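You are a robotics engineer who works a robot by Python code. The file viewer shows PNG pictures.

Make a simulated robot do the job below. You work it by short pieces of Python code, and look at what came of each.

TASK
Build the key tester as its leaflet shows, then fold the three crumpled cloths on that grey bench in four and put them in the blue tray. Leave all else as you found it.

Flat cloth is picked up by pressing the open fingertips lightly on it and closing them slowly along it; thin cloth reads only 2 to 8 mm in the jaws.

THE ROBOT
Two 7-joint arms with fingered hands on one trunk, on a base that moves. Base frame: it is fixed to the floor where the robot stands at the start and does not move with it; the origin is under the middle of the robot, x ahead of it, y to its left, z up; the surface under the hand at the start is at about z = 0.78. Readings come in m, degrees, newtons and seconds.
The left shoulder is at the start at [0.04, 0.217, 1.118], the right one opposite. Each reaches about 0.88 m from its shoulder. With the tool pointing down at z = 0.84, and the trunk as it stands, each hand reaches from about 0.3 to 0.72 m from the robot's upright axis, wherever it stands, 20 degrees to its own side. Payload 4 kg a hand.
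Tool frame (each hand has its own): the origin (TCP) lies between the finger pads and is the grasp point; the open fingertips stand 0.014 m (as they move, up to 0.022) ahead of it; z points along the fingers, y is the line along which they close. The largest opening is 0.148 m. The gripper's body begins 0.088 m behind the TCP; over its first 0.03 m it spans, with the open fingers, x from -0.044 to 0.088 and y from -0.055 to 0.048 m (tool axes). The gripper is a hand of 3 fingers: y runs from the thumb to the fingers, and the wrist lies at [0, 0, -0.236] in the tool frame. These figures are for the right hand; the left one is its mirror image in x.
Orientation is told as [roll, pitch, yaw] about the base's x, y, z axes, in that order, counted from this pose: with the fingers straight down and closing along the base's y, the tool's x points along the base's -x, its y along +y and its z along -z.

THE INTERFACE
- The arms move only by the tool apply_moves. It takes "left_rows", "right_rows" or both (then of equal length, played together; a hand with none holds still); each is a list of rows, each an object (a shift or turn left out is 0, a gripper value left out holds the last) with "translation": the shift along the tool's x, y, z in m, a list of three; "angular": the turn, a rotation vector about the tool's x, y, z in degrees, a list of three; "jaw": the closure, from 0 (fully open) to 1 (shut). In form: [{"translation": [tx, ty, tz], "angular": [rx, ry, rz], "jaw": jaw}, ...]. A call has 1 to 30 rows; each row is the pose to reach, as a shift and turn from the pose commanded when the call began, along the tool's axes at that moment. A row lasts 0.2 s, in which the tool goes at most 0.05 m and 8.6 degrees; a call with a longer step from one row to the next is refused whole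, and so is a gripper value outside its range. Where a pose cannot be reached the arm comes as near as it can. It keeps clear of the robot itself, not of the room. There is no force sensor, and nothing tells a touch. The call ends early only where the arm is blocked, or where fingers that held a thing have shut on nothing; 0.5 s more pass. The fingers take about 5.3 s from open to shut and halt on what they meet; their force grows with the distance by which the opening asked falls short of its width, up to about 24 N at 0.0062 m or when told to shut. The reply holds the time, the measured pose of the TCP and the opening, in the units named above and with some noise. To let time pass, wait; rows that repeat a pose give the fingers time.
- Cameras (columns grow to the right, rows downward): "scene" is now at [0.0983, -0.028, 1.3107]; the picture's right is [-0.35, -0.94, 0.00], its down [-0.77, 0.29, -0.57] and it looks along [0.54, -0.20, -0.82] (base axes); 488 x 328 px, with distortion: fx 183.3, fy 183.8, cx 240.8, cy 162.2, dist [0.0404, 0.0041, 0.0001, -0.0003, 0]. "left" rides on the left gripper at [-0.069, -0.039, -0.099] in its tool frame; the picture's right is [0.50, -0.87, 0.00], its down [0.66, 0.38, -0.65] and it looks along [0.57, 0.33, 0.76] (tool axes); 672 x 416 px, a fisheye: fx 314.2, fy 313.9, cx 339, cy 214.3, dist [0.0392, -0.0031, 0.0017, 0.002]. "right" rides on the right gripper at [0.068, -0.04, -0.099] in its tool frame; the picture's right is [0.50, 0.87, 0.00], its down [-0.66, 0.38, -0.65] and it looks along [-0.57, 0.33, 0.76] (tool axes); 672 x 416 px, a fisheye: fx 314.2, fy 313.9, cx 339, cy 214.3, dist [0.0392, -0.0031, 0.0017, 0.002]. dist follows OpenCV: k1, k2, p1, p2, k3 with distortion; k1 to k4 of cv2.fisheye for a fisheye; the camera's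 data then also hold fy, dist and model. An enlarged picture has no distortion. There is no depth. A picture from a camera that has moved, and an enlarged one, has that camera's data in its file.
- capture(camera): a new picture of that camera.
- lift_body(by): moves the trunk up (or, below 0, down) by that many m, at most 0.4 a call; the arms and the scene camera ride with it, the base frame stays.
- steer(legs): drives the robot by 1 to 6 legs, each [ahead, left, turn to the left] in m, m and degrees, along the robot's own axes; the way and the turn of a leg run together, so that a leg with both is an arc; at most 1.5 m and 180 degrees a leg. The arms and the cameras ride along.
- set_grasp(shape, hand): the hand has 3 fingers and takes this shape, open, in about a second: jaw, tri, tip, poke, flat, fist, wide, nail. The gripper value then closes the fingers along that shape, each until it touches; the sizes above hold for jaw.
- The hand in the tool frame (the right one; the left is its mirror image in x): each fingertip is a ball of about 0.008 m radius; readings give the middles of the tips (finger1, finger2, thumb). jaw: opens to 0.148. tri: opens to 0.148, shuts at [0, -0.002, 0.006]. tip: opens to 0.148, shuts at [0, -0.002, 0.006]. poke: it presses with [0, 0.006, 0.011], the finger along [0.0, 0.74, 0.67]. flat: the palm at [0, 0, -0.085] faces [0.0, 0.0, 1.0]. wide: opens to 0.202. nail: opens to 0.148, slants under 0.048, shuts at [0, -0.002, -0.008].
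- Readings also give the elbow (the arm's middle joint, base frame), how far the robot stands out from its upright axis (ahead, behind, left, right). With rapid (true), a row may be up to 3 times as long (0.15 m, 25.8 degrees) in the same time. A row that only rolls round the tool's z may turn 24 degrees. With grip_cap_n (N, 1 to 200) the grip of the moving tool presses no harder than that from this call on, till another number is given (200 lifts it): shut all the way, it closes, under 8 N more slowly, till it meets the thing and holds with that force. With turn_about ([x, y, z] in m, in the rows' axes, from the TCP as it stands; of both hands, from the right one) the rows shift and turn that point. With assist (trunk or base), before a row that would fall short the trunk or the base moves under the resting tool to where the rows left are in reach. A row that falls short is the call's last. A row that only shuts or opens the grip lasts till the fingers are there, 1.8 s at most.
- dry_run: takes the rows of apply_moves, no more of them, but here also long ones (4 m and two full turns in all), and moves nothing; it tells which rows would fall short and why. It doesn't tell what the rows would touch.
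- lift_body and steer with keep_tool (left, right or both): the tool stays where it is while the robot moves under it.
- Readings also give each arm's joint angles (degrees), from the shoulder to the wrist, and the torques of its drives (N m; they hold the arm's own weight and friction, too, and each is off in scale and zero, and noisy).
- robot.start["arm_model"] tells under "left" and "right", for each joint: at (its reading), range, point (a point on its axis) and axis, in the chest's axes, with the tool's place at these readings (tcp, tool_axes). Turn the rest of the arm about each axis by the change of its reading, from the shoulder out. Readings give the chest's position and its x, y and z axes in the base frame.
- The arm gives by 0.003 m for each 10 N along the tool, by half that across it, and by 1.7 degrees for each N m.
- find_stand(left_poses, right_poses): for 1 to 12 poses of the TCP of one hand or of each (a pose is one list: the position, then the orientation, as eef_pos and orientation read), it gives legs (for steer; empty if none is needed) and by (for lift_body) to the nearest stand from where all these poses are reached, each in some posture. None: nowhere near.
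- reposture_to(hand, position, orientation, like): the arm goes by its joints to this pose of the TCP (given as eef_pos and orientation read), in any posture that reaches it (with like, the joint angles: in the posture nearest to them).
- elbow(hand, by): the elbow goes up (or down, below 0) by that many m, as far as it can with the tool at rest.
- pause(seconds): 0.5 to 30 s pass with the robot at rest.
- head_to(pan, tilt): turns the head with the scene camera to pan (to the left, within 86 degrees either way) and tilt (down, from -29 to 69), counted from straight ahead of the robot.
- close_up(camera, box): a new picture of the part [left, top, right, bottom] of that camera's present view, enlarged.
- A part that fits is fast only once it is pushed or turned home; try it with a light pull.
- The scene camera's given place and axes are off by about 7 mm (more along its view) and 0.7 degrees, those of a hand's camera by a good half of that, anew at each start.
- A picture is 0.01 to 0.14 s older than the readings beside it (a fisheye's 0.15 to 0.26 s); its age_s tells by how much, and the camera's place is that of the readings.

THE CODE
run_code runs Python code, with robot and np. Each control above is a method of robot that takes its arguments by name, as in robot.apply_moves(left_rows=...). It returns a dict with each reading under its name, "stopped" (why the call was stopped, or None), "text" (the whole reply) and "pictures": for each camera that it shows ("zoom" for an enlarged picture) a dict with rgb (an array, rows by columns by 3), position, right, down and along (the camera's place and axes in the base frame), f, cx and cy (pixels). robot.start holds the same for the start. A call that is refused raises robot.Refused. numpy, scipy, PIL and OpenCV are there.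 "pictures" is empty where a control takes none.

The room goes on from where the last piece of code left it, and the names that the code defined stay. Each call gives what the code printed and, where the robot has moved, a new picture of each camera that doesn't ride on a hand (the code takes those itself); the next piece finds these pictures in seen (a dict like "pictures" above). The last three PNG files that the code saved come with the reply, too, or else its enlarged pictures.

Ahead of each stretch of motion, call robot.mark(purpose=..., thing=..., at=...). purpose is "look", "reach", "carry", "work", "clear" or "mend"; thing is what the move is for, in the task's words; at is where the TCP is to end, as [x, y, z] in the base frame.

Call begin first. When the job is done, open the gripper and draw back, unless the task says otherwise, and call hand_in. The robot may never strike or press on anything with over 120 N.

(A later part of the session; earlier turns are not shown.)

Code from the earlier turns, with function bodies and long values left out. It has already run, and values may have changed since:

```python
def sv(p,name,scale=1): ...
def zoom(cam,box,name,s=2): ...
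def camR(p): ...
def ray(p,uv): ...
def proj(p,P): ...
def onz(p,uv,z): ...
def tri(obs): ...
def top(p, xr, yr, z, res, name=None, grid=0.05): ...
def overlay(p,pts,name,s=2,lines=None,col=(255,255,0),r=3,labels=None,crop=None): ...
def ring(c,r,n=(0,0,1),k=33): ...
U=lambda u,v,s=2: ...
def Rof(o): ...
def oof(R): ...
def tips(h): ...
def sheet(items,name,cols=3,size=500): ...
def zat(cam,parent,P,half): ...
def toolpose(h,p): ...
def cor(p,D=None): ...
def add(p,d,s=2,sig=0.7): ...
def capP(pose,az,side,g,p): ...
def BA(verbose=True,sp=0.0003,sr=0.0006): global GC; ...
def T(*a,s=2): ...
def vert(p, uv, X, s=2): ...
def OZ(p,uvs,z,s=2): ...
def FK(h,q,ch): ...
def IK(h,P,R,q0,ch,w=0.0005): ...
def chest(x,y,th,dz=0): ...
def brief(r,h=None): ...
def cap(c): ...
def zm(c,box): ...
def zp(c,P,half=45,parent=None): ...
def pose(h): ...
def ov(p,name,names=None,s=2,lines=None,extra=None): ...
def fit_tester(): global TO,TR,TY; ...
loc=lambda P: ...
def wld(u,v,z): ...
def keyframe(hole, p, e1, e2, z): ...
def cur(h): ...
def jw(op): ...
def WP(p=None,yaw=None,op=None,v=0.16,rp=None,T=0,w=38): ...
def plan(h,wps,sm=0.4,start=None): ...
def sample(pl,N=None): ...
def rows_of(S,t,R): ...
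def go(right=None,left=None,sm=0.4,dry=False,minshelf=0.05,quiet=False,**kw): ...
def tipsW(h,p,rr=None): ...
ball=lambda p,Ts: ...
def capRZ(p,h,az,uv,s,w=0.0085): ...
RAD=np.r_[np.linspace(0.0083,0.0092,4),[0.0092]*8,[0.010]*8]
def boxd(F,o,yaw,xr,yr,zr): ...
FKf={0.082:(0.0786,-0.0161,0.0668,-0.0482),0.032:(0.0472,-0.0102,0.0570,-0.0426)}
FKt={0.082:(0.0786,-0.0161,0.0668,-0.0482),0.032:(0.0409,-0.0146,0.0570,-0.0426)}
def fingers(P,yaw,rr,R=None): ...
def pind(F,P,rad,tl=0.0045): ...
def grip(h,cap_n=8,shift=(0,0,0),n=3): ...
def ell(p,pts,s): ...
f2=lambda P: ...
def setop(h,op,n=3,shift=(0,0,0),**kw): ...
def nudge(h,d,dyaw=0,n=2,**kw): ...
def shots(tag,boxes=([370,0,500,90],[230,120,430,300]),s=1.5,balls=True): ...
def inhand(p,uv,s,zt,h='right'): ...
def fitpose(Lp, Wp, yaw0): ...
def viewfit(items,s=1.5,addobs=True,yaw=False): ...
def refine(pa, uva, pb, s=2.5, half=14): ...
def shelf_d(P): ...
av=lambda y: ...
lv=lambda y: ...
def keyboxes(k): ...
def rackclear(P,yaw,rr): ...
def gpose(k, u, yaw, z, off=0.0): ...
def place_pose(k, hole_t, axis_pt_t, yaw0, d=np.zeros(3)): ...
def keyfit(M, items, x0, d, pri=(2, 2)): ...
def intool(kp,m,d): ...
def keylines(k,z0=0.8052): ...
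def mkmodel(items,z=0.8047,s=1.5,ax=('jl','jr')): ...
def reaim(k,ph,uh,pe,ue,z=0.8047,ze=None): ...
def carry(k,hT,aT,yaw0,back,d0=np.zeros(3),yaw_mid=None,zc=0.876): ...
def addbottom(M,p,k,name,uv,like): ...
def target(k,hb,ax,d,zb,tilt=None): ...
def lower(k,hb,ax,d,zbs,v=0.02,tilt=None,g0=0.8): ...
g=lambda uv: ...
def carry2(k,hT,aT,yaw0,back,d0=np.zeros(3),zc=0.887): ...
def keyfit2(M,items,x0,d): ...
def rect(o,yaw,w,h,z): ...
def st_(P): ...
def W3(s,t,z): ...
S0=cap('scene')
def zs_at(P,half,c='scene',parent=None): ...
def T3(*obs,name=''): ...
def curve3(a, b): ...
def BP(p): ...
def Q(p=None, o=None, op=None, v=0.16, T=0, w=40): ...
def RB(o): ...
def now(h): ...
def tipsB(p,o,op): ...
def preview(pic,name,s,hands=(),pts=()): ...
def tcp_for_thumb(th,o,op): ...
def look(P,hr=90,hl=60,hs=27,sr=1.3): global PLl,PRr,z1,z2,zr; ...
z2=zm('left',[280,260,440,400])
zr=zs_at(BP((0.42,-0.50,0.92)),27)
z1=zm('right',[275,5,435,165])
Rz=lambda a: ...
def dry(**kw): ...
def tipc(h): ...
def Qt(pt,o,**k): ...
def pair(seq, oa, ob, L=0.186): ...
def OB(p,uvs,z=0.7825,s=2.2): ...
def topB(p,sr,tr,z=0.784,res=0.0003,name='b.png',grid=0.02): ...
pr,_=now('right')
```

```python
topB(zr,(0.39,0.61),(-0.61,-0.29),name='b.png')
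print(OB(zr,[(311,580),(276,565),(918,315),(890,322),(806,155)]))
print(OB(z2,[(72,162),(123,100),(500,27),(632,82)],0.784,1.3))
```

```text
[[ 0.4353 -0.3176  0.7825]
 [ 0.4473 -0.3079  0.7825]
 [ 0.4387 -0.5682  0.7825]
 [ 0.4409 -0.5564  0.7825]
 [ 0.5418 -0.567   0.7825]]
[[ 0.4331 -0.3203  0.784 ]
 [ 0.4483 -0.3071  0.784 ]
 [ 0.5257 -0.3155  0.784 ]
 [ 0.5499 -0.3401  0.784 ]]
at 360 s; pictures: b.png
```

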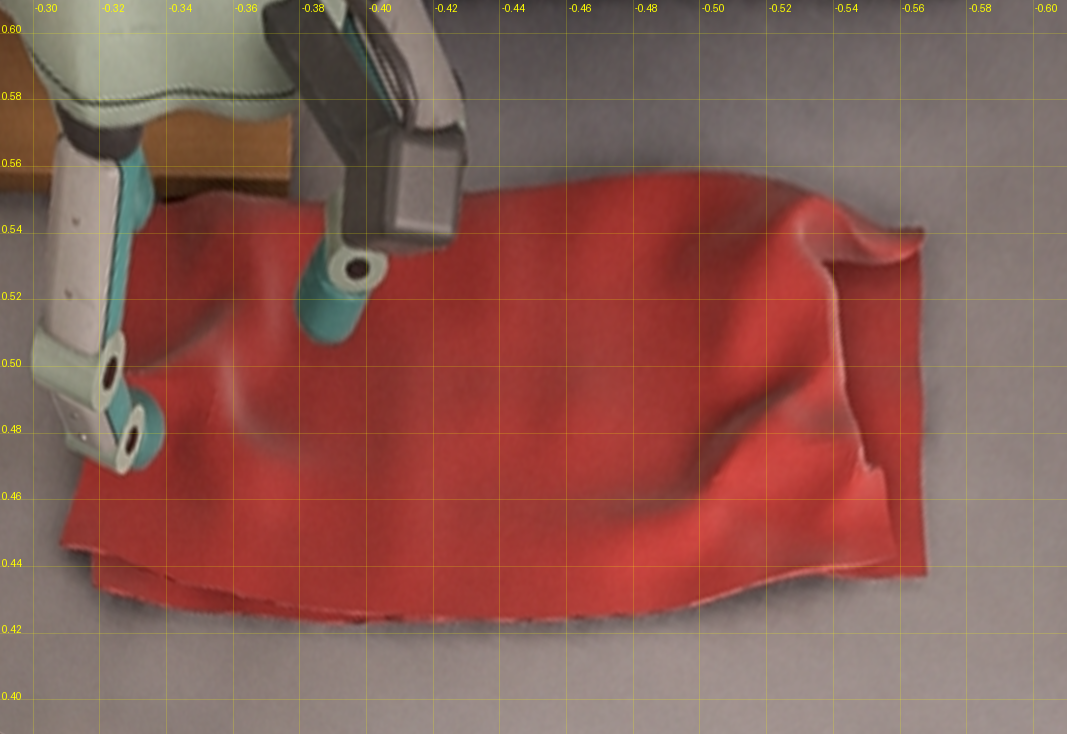

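```python
def tcp_for_fingers(c,o,op): return np.array(c)-tipsB([0,0,0],o,op)[:2].mean(0)
oM=(-22,0,90); cM=np.array([0.486,-0.440,0.7868])
P0=tcp_for_fingers(cM,oM,0.044); P1=tcp_for_fingers(cM,oM,0.004); print(P0,P1)
robot.mark(purpose='reach',thing='red cloth',at=BP(P0).tolist())
w=[Q(P0+[0,0,0.035],oM,op=0.044,v=0.1),Q(P0+[0,0,0.006],v=0.05),Q(P0,v=0.02),Q(T=0.1)]
print(dry(right=w))
r=go(right=w,sm=0.25)
pr,_=now('right')
r=go(right=[Q(pr+(P1-P0)*0.8,op=0.016,T=1.1),Q(pr+(P1-P0),op=0,T=0.6),Q(T=0.3)],sm=0.2,grip_cap_n=12)
robot.pause(seconds=0.5)
look((0.485,-0.44,0.79),hr=150,hl=70,hs=36)
```

```text
[ 0.4977 -0.44    0.7978] [ 0.4885 -0.44    0.7941]
every row is in reach
right rows 18 shelf 0.204
t=363.4 stopped=None
 right [0.5694, -0.342, 0.8012] [-21.9, 0.2, 100.6] open 0.0450 q [88.9, 28.5, -107.1, 110.9, -145.8, 86.6, 65.0]
right joints allow a turn about the tool's z of: [130.0, -270.0]
right err mm [ 0.8 -0.2  3.4] deg [-0.05  0.15  0.17] tips [[0.0267, 0.0147, 0.0064], [-0.0248, 0.014, 0.0052], [-0.0002, -0.0295, 0.0063]]
right rows 11 shelf 0.286
t=366.1 stopped=None
 right [0.5609, -0.3437, 0.7955] [-22.0, 0.2, 100.6] open 0.0161 q [88.3, 28.6, -107.6, 112.6, -147.4, 87.3, 66.7]
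right joints allow a turn about the tool's z of: [120.0, -270.0]
right err mm [ 0.8  0.  -1.9] deg [-0.03  0.08 -0.06] tips [[0.0089, 0.0027, 0.002], [-0.0077, 0.0037, 0.0035], [-0.0001, -0.0113, 0.0034]]
at 367 s; pictures: scene, a.png, b.png, c.png
```

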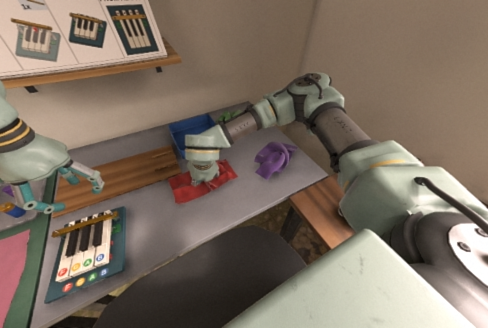

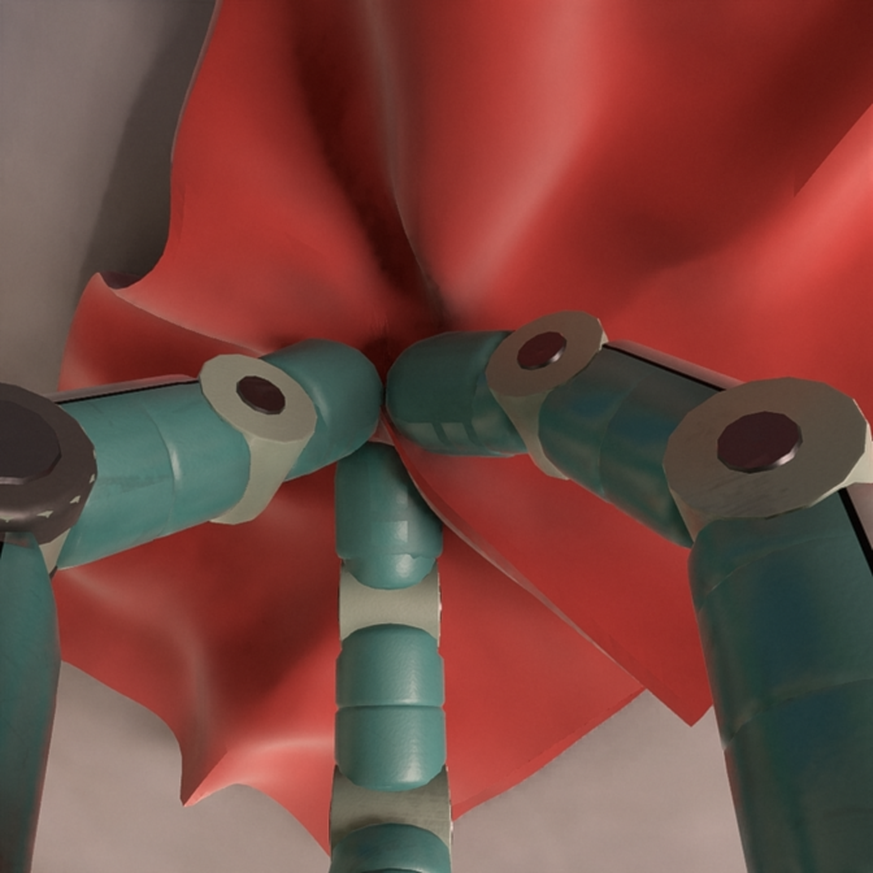

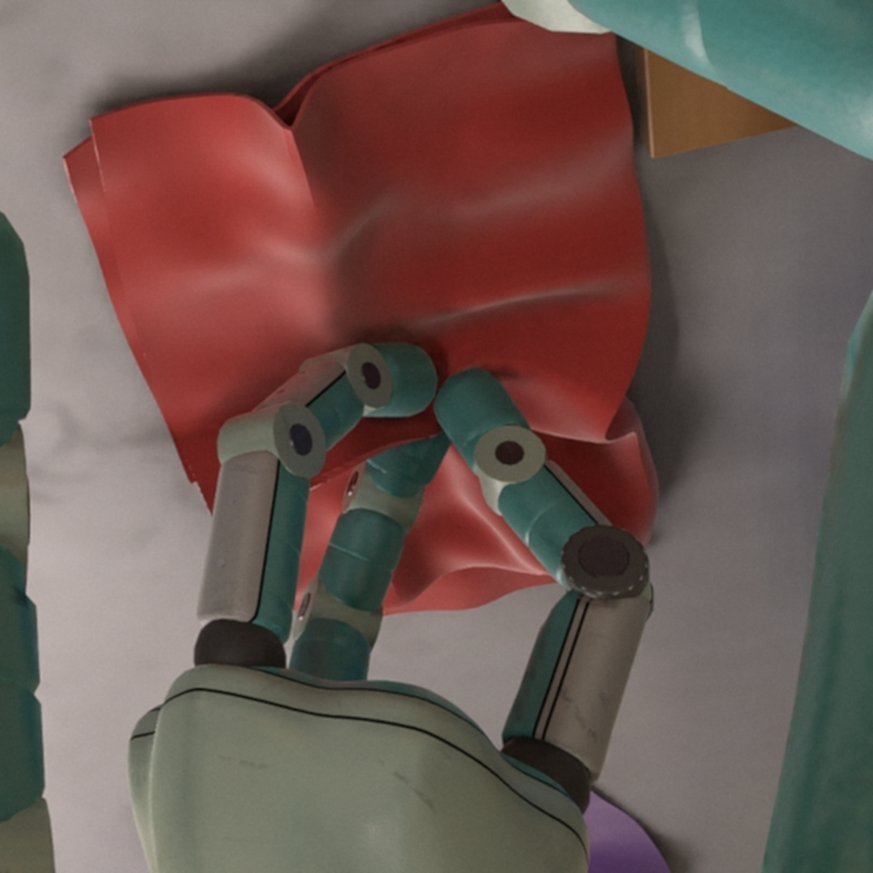

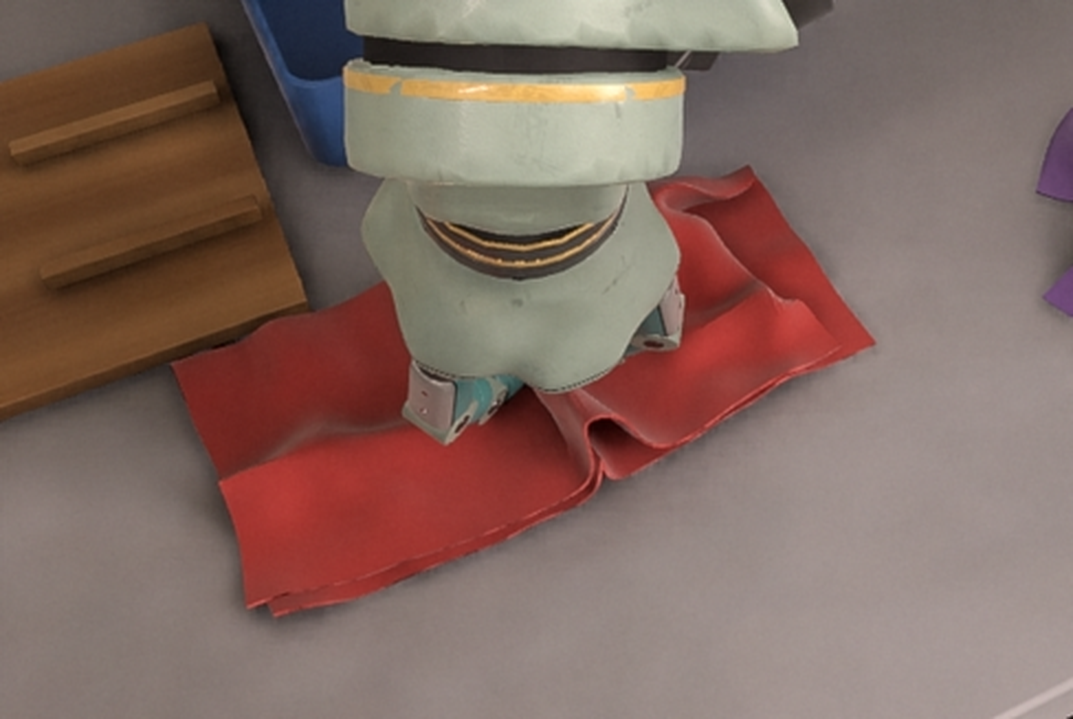

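```python
pr,_=now('right')
robot.mark(purpose='work',thing='red cloth',at=BP(pr+[0,0,0.13]).tolist())
r=go(right=[Q(pr+[0,0,0.055],v=0.05)])
robot.pause(seconds=0.5)
look((0.485,-0.44,0.81),hr=170,hl=70,hs=36)
```

```text
right rows 8 shelf 0.285
t=368.7 stopped=None
 right [0.5606, -0.344, 0.8495] [-21.9, 0.2, 100.6] open 0.0154 q [94.2, 29.6, -104.8, 115.1, -141.8, 91.0, 63.7]
right joints allow a turn about the tool's z of: [130.0, -270.0]
right err mm [-0.2 -0.4 -0.9] deg [ 0.11 -0.05 -0.01] tips [[0.0089, 0.0027, 0.002], [-0.0077, 0.0037, 0.0035], [0.0007, -0.011, 0.0027]]
at 369 s; pictures: scene, a.png, b.png, c.png
```

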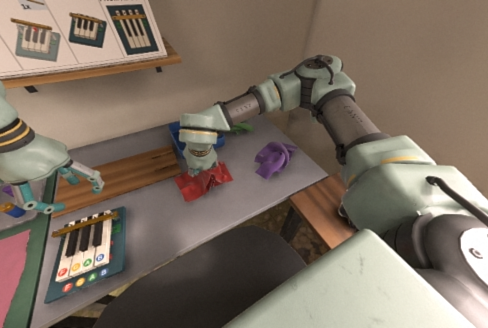

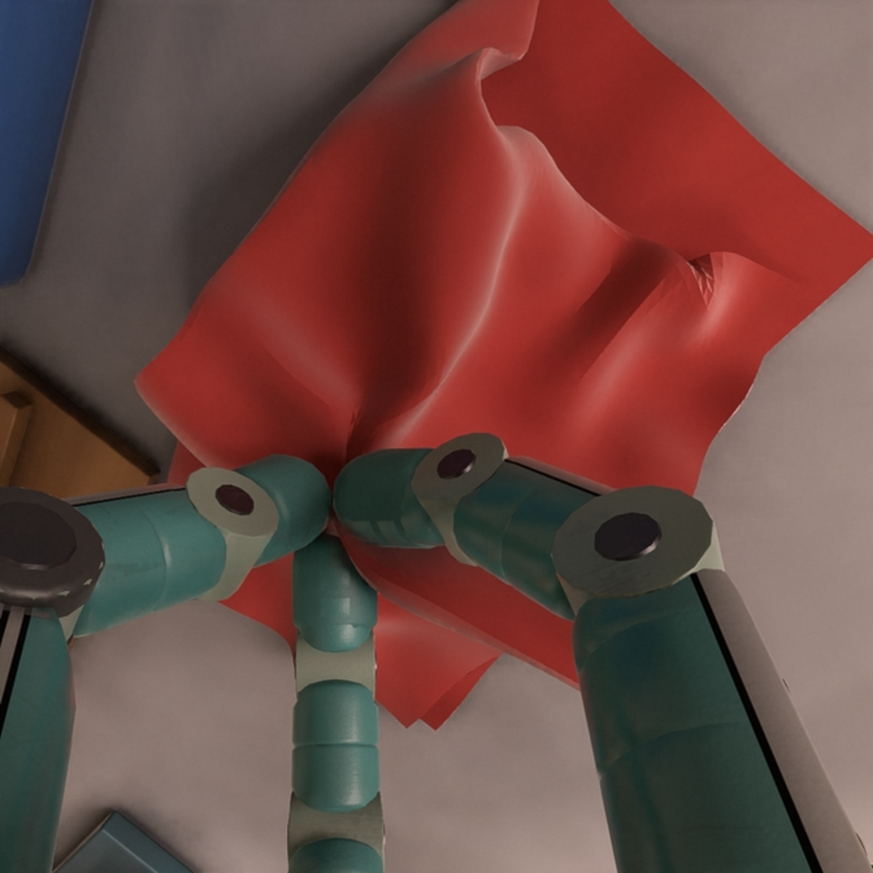

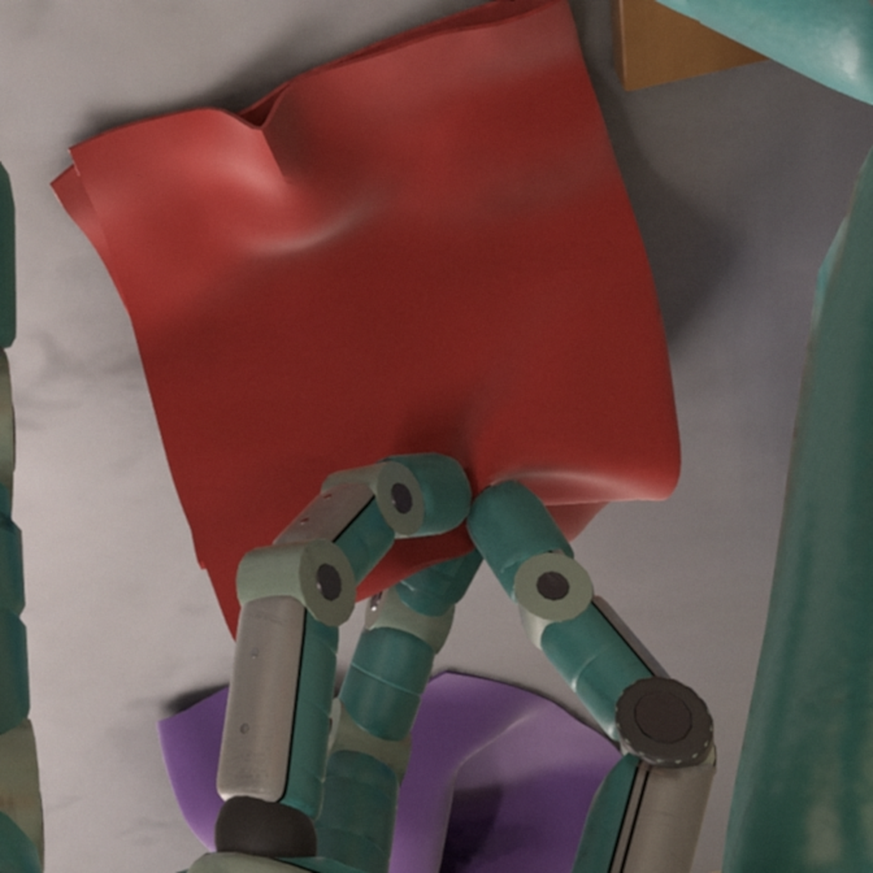

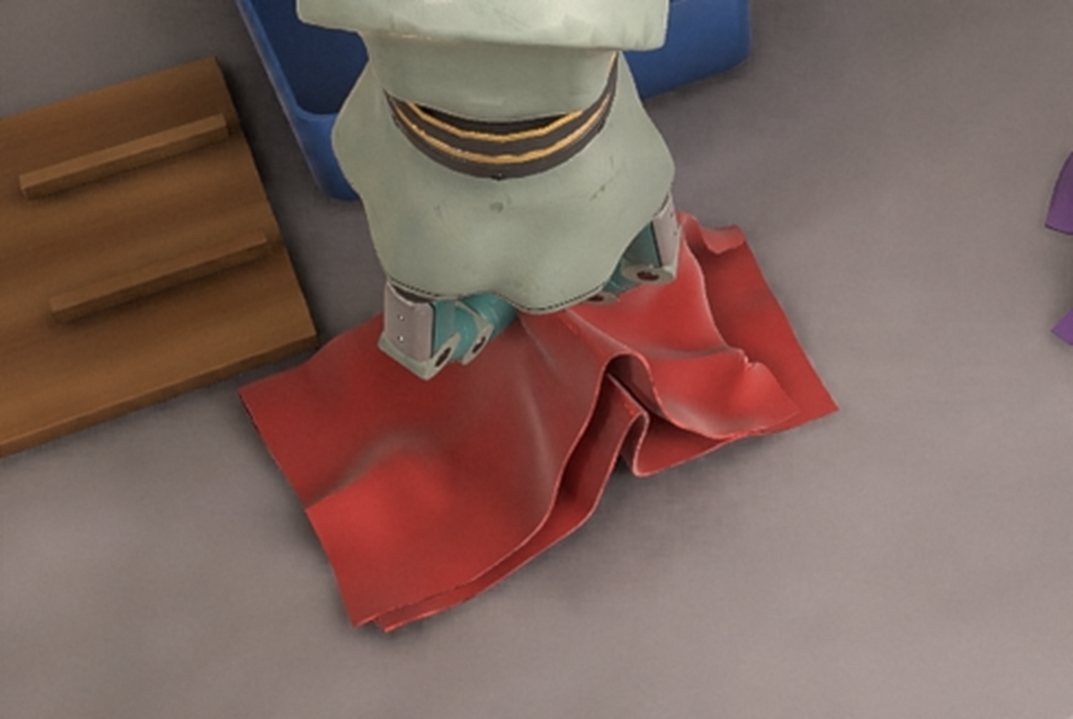

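```python
pr,_=now('right')
r=go(right=[Q(pr+[0,0,0.085],(-20,0,90),v=0.07)])
robot.pause(seconds=0.8)
look((0.485,-0.44,0.87),hr=170,hl='full',hs=36)
```

```text
right rows 9 shelf 0.275
t=371.4 stopped=None
 right [0.561, -0.3445, 0.9345] [-19.7, -0.2, 100.6] open 0.0154 q [103.1, 30.4, -99.6, 113.6, -129.9, 96.2, 55.5]
right joints allow a turn about the tool's z of: [140.0, -240.0]
right err mm [ 0.4 -0.4  0.3] deg [ 0.17 -0.26  0.16] tips [[0.0089, 0.0027, 0.002], [-0.0077, 0.0037, 0.0035], [0.0007, -0.011, 0.0027]]
at 372 s; pictures: scene, a.png, b.png, c.png
```

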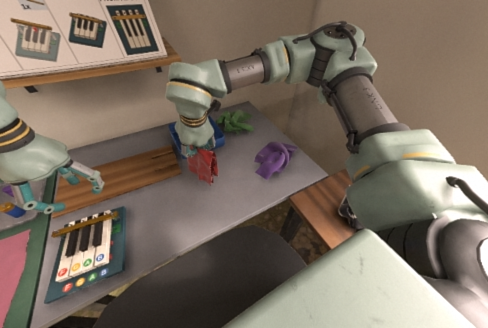

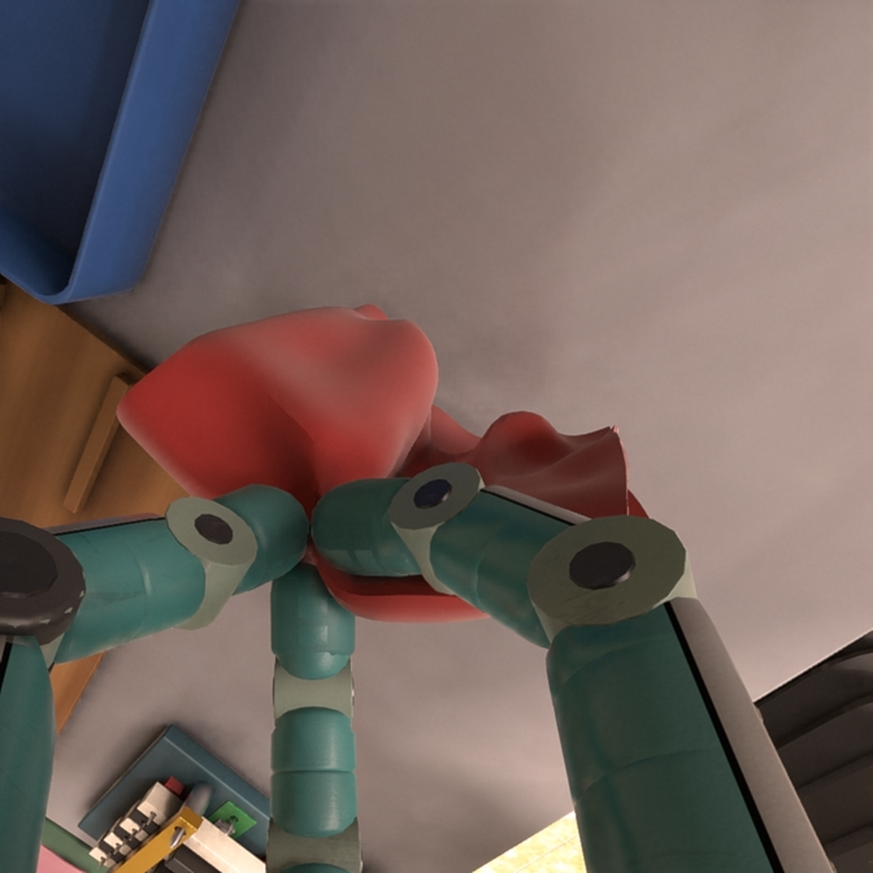

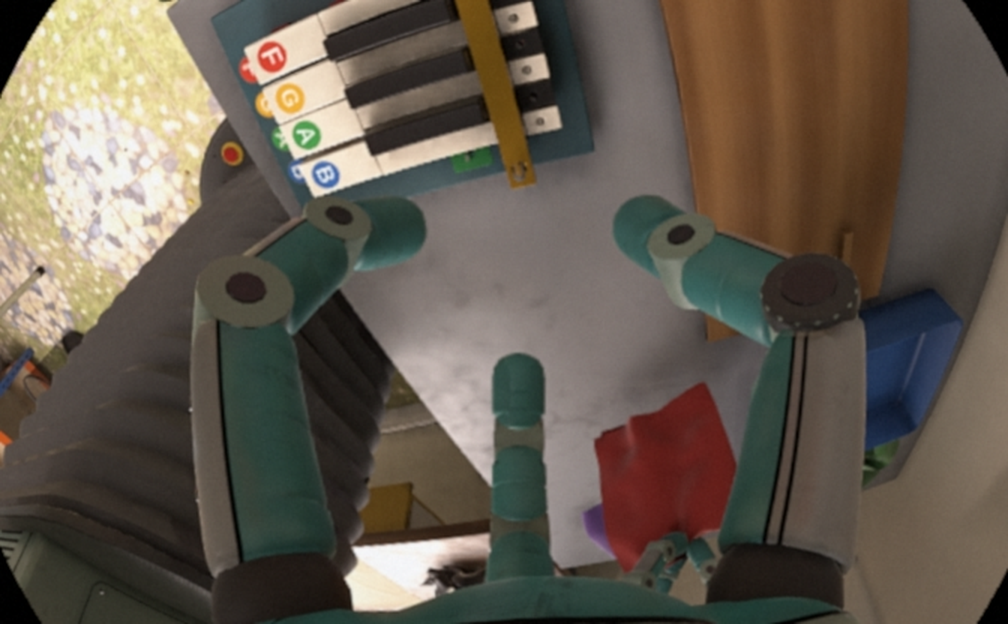

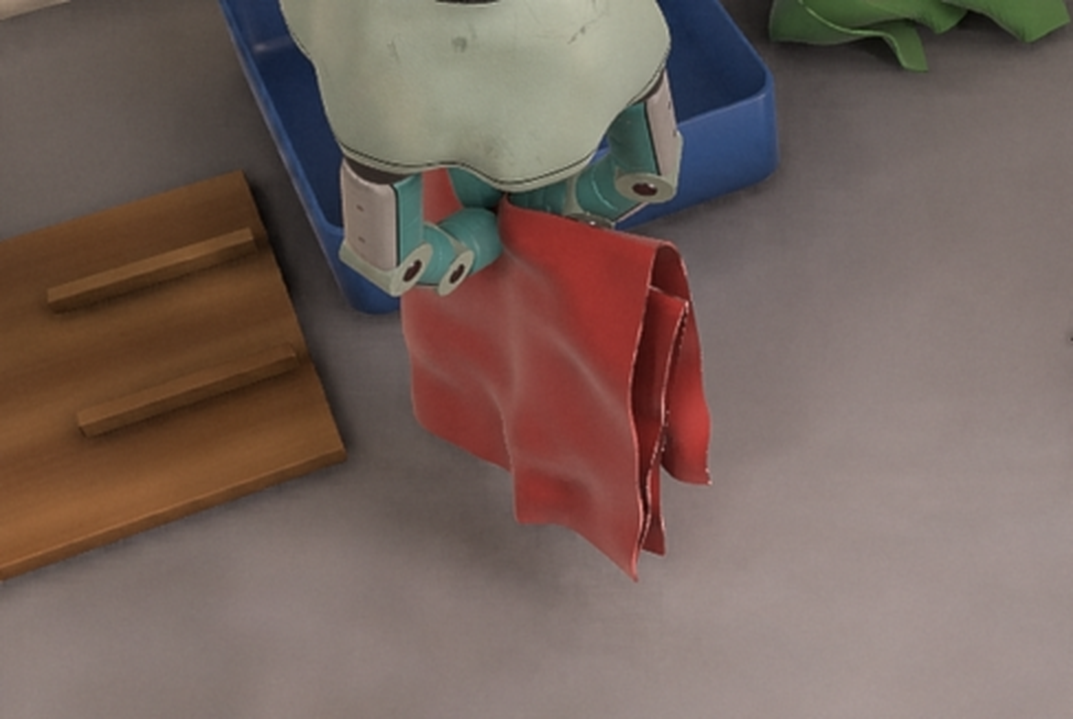

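```python
zl_=zm('left',[385,245,515,395]); sv(zl_,'b.png',1.3)
zt=zs_at(BP((0.71,-0.50,0.81)),27); sv(zt,'c.png',2.2)
T3((zr,2.2,(637,580)),(z2,1.5,(596,440)),name='B near bottom'); T3((zr,2.2,(416,422)),(z2,1.5,(703,383)),name='far bottom'); T3((zr,2.2,(660,243)),(z2,1.5,(627,570)),name='spine near')
T3((zr,2.2,(710,484)),(z1,1.3,(616,428)),name='A')
print(tipsB(*now('right'),0.004))
print(OB(S0,[(168,124),(210,113),(223,133),(182,151)],0.8285,1))
```

```text
B near bottom [ 0.4345 -0.448   0.8058] err mm [1. 1.]
far bottom [ 0.5398 -0.4039  0.8047] err mm [2.4 2.4]
spine near [ 0.4461 -0.4764  0.9327] err mm [5.9 5.9]
A [ 0.4381 -0.4798  0.8338] err mm [0.8 0.8]
[[ 0.487  -0.45    0.9272]
 [ 0.487  -0.4327  0.9273]
 [ 0.5011 -0.4414  0.9323]]
[[ 0.8105 -0.4042  0.8285]
 [ 0.8048 -0.5992  0.8285]
 [ 0.6409 -0.5917  0.8285]
 [ 0.6163 -0.4096  0.8285]]
at 372 s; pictures: b.png, c.png
```

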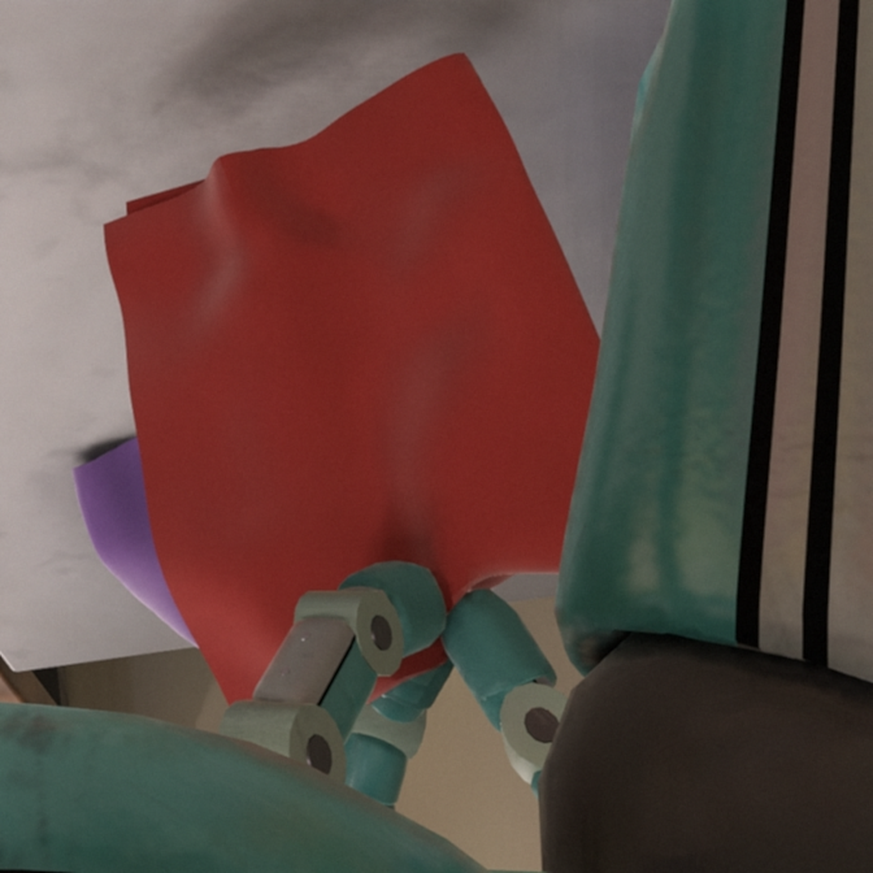

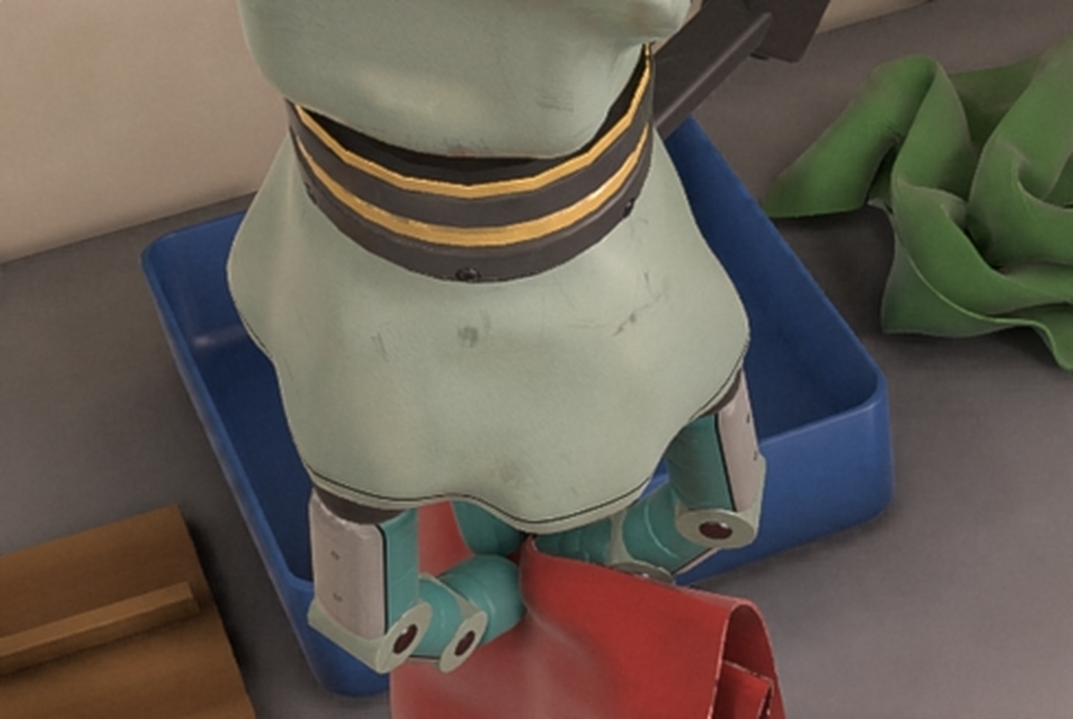

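```python
topB(zt,(0.58,0.85),(-0.66,-0.36),z=0.8285,name='b.png')
def Qf(c,o,**k): return Q(tcp_for_fingers(c,o,0.004),o,**k)
oT=(-26,0,68); sT=0.706
w=[Qf((0.53,-0.48,0.965),(-22,0,82),v=0.12),Qf((sT,-0.575,0.965),oT,v=0.12),Qf((sT,-0.575,0.909),oT,v=0.07),Qf((sT,-0.543,0.903),oT,v=0.05),Qf((sT,-0.50,0.876),oT,v=0.06),Qf((sT,-0.462,0.835),oT,v=0.06)]
print(dry(right=w)); _=go(right=w,dry=True)
```

```text
every row is in reach
right rows 30 shelf 0.072
every row is in reach
right fingertips at the last pose, as now bent (base frame): [[0.776, -0.334, 0.84], [0.779, -0.317, 0.838], [0.789, -0.328, 0.844]]
at 372 s; pictures: scene, b.png
```

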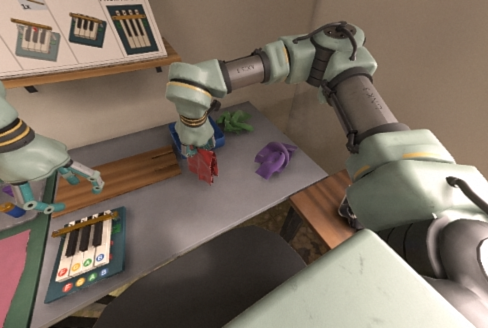

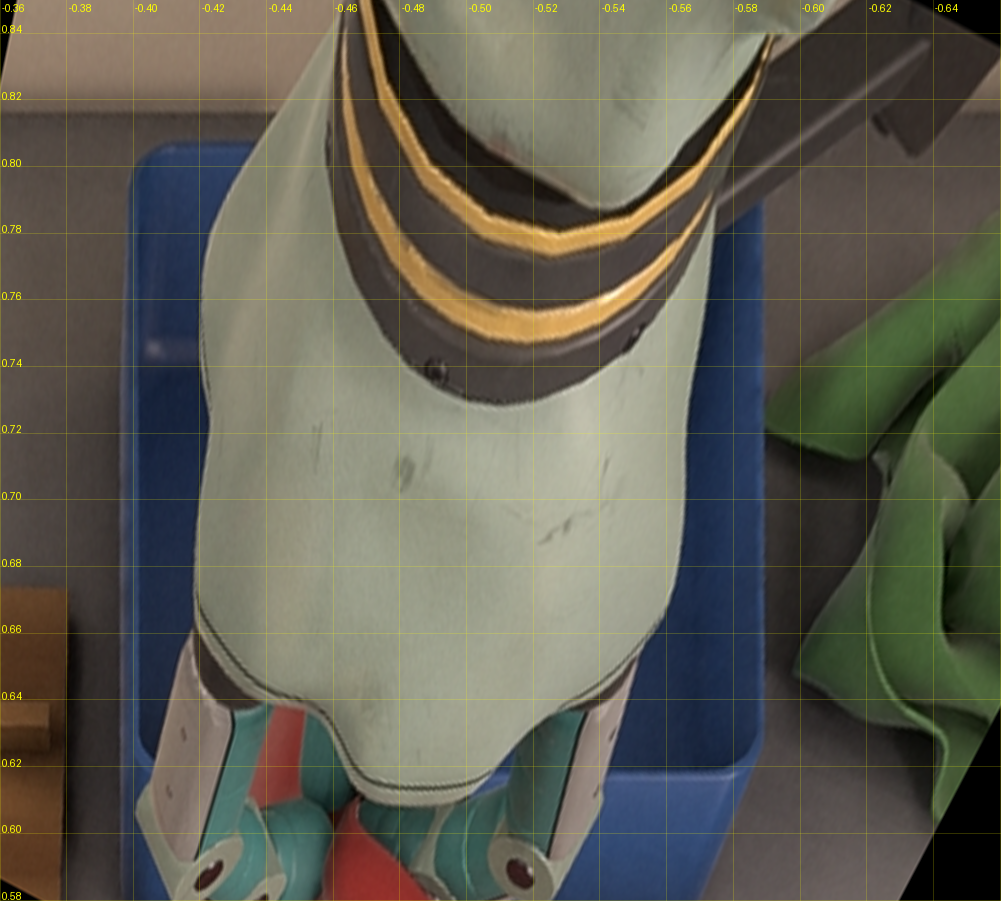

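```python
sT=0.708
robot.mark(purpose='carry',thing='red cloth',at=BP((sT,-0.45,0.82)).tolist())
w=[Qf((0.53,-0.48,0.965),(-22,0,82),v=0.12),Qf((sT,-0.572,0.965),oT,v=0.12),Qf((sT,-0.572,0.908),oT,v=0.06),Qf((sT,-0.540,0.902),oT,v=0.05),Qf((sT,-0.497,0.876),oT,v=0.06)]
r=go(right=w)
robot.pause(seconds=0.5)
look((0.71,-0.50,0.82),hr='full',hl=50,hs=27)
```

```text
right rows 26 shelf 0.07
t=378.1 stopped=None
 right [0.7884, -0.3595, 0.8837] [-26.0, 0.0, 78.4] open 0.0154 q [92.6, 13.5, -101.4, 52.8, -129.8, 84.3, 42.0]
right joints allow a turn about the tool's z of: [140.0, -220.0]
right err mm [0.5 0.6 0.4] deg [-0.07 -0.02 -0.02] tips [[0.0094, 0.0027, 0.0029], [-0.0077, 0.0037, 0.0035], [0.0007, -0.011, 0.0027]]
at 379 s; pictures: scene, a.png, b.png, c.png
```

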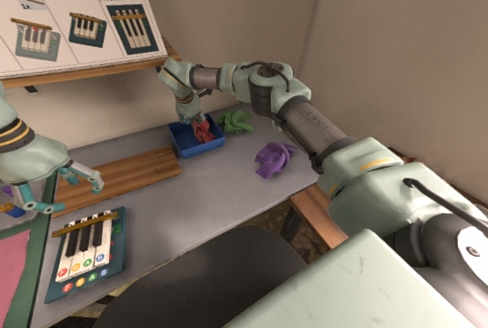

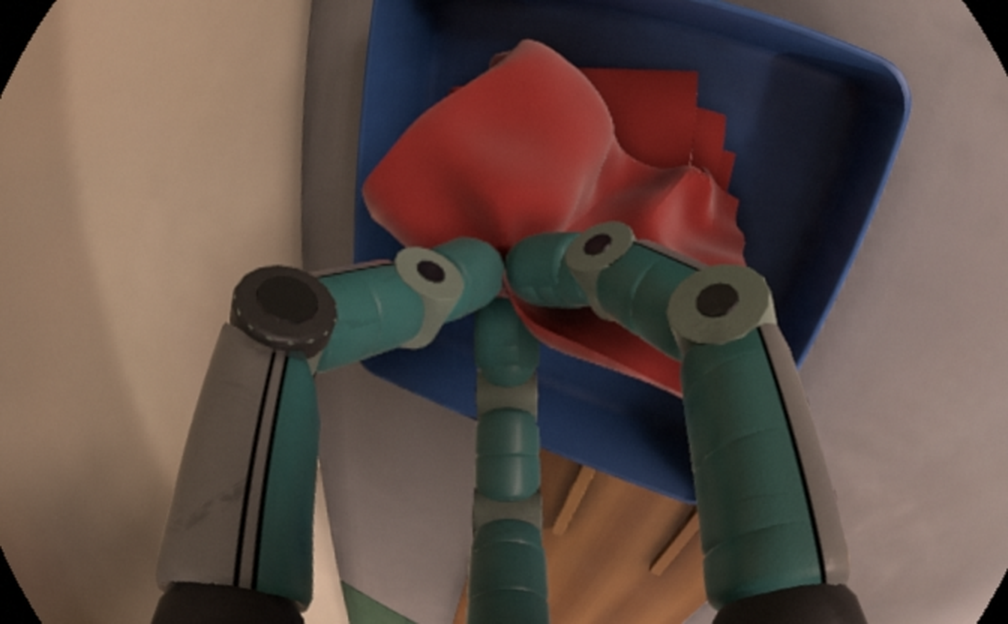

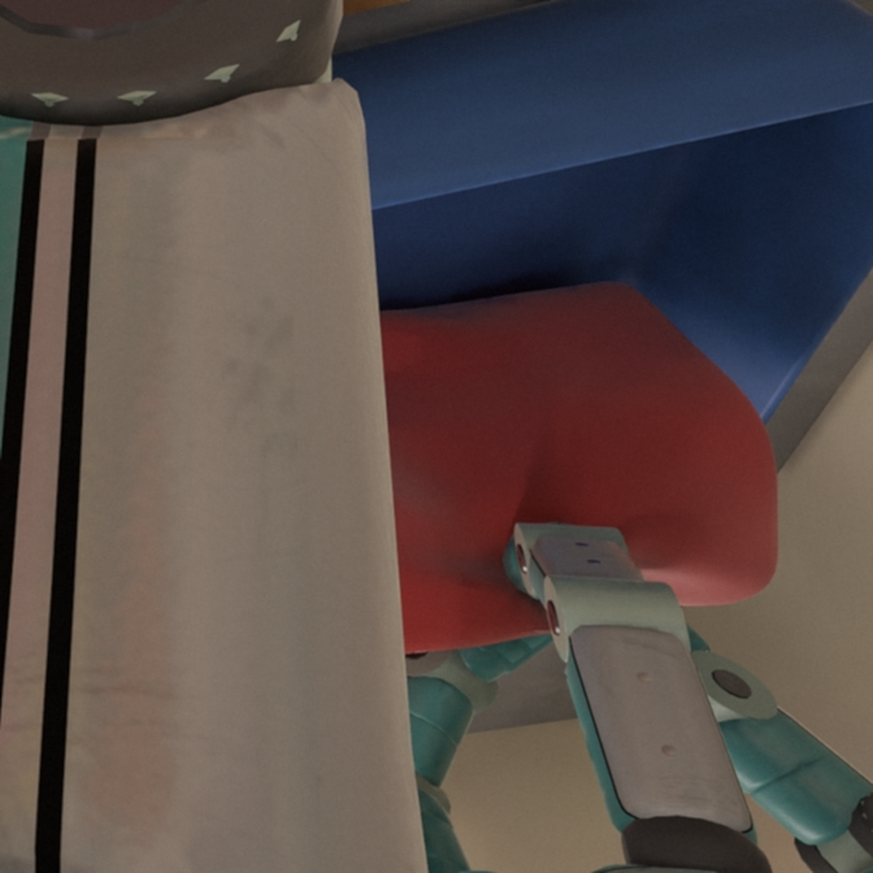

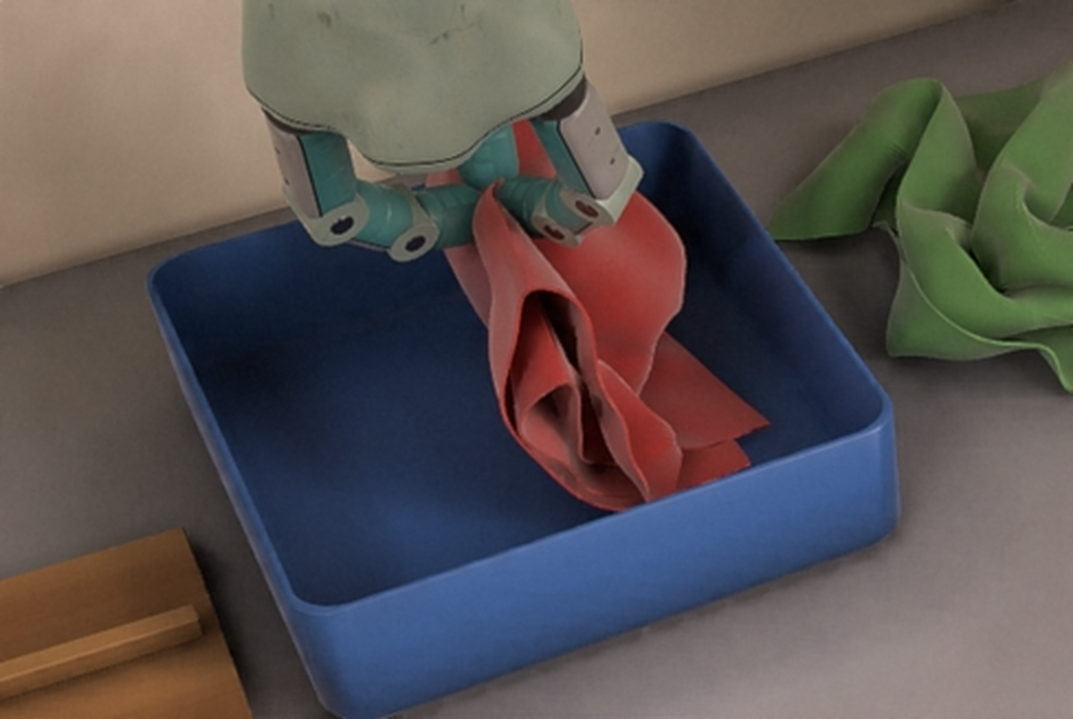

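```python
T3((zr,2.2,(770,425)),(z1,1.5,(698,72)),name='D'); T3((zr,2.2,(750,466)),(z1,1.5,(725,113)),name='C')
print('B',OB(z1,[(735,152)],0.787,1.5)); T3((zr,2.2,(648,502)),(z1,1.5,(746,255)),name='A?');T3((zr,2.2,(680,480)),(z1,1.5,(738,200)),name='A?')
za=zm('right',[300,10,520,200]); sv(za,'a.png',1.5)
zb_=zs_at(BP((0.68,-0.52,0.82)),14); sv(zb_,'b.png',2.2)
```

```text
D [ 0.6832 -0.5674  0.786 ] err mm [0.4 0.4]
C [ 0.6688 -0.5544  0.7845] err mm [0.8 0.8]
B [[ 0.6604 -0.5415  0.787 ]]
A? [ 0.6447 -0.5096  0.8066] err mm [2.2 2.2]
A? [ 0.6549 -0.5256  0.8009] err mm [0.2 0.2]
at 379 s; pictures: a.png, b.png
```

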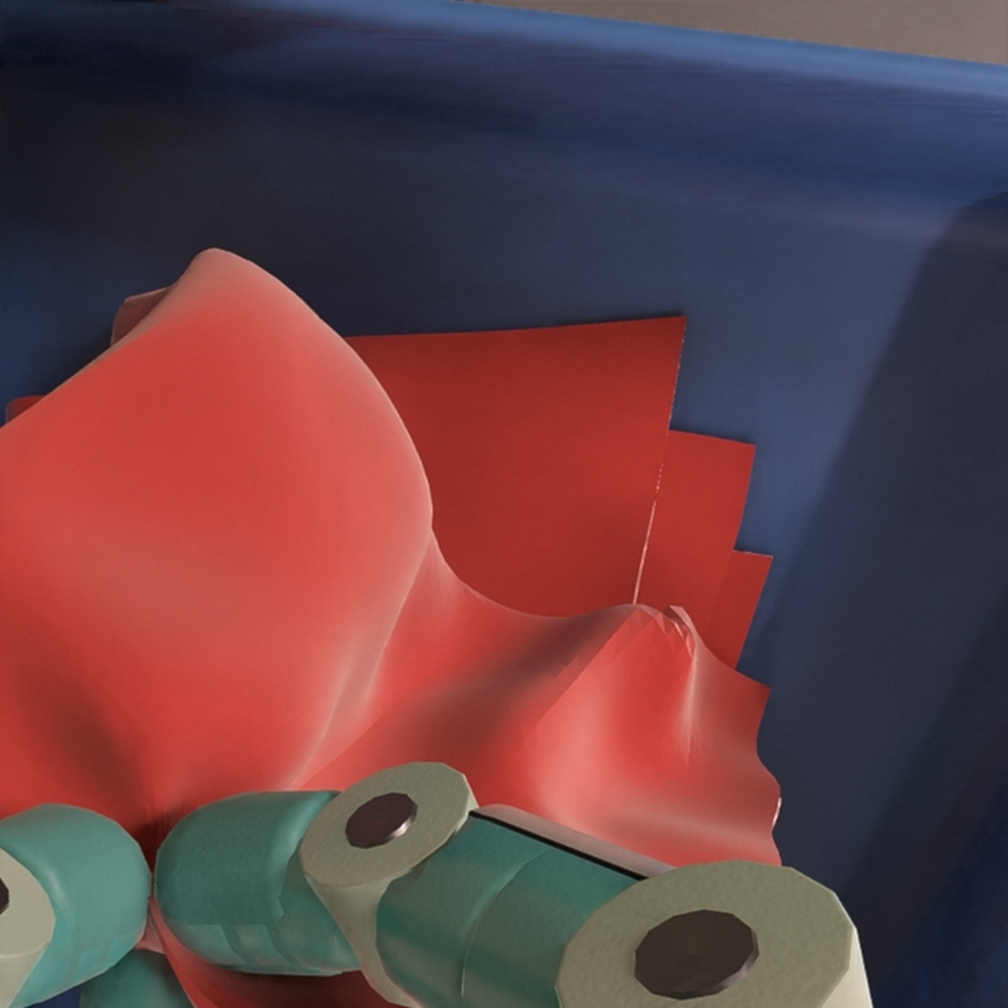

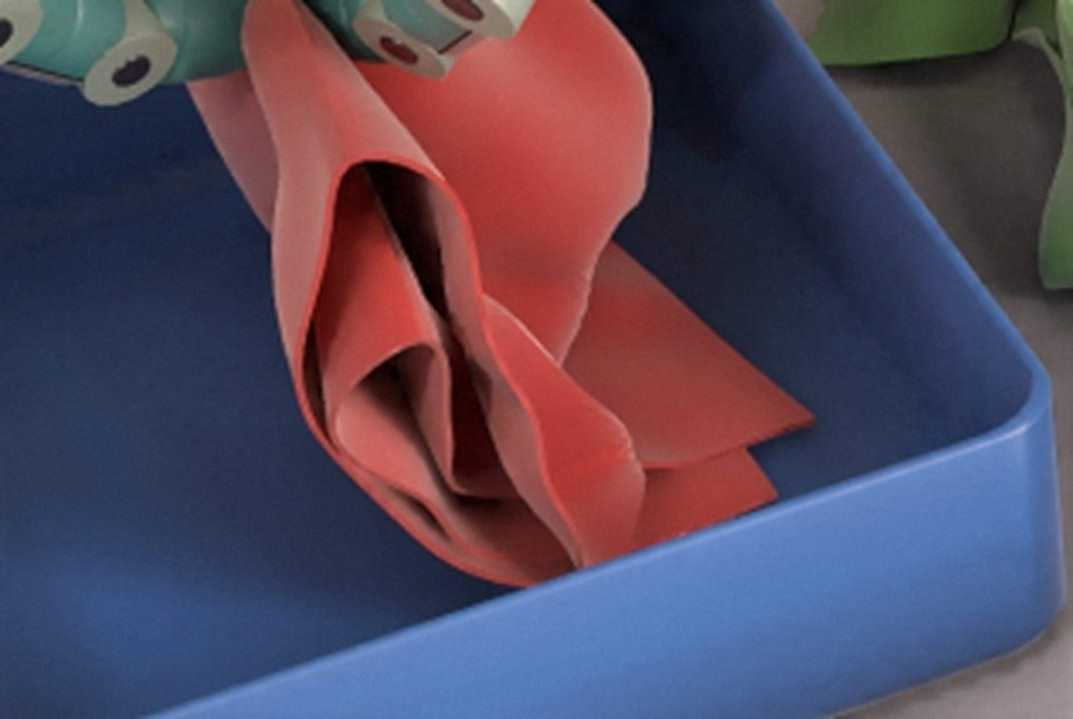

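```python
pH=np.array([0.47,-0.46,1.04])
w=[Qf((sT,-0.52,0.91),oT,v=0.08),Qf((0.70,-0.52,0.975),oT,v=0.1),Qf((0.58,-0.49,1.01),(-16,0,40),v=0.12),Qf(pH,(-5,0,-10),v=0.12)]
oL=(0,55,100)
wl=[Q(T=1.5),Q((0.455,-0.30,0.945),oL,op=0.04,v=0.1,w=25)]
s_=dry(right=w,left=wl); print(s_)
if s_.startswith('every'):
    robot.mark(purpose='mend',thing='red cloth',at=BP(pH).tolist())
    r=go(right=w,left=wl)
    robot.pause(seconds=1.5)
    look(pH+[0,0.02,-0.08],hr=110,hl=90,hs=32,sr=1.5)
```

```text
every row is in reach
left rows 21 shelf 0.225
right rows 21 shelf 0.07
t=383.5 stopped=None
 left [0.5007, -0.2125, 0.9452] [0.8, 54.8, 110.9] open 0.0396 q [71.0, 46.0, -70.3, 113.9, -97.3, 56.0, 54.2]
 right [0.5444, -0.3716, 1.0461] [-5.1, -0.1, 0.4] open 0.0152 q [109.5, 26.1, -89.0, 91.9, -120.8, 130.4, 120.1]
left joints allow a turn about the tool's z of: [220.0, -120.0]
right joints allow a turn about the tool's z of: [70.0, -290.0]
left err mm [-0.   0.2  1. ] deg [ 0.6  -0.19  0.35] tips [[-0.0238, 0.0144, 0.0058], [0.0239, 0.0144, 0.0053], [-0.0005, -0.0275, 0.0062]]
right err mm [-1.3 -0.5 -0.1] deg [-0.14 -0.18 -0.06] tips [[0.0094, 0.0027, 0.0029], [-0.0077, 0.0037, 0.0035], [0.0007, -0.011, 0.0027]]
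at 385 s; pictures: scene, a.png, b.png, c.png
```

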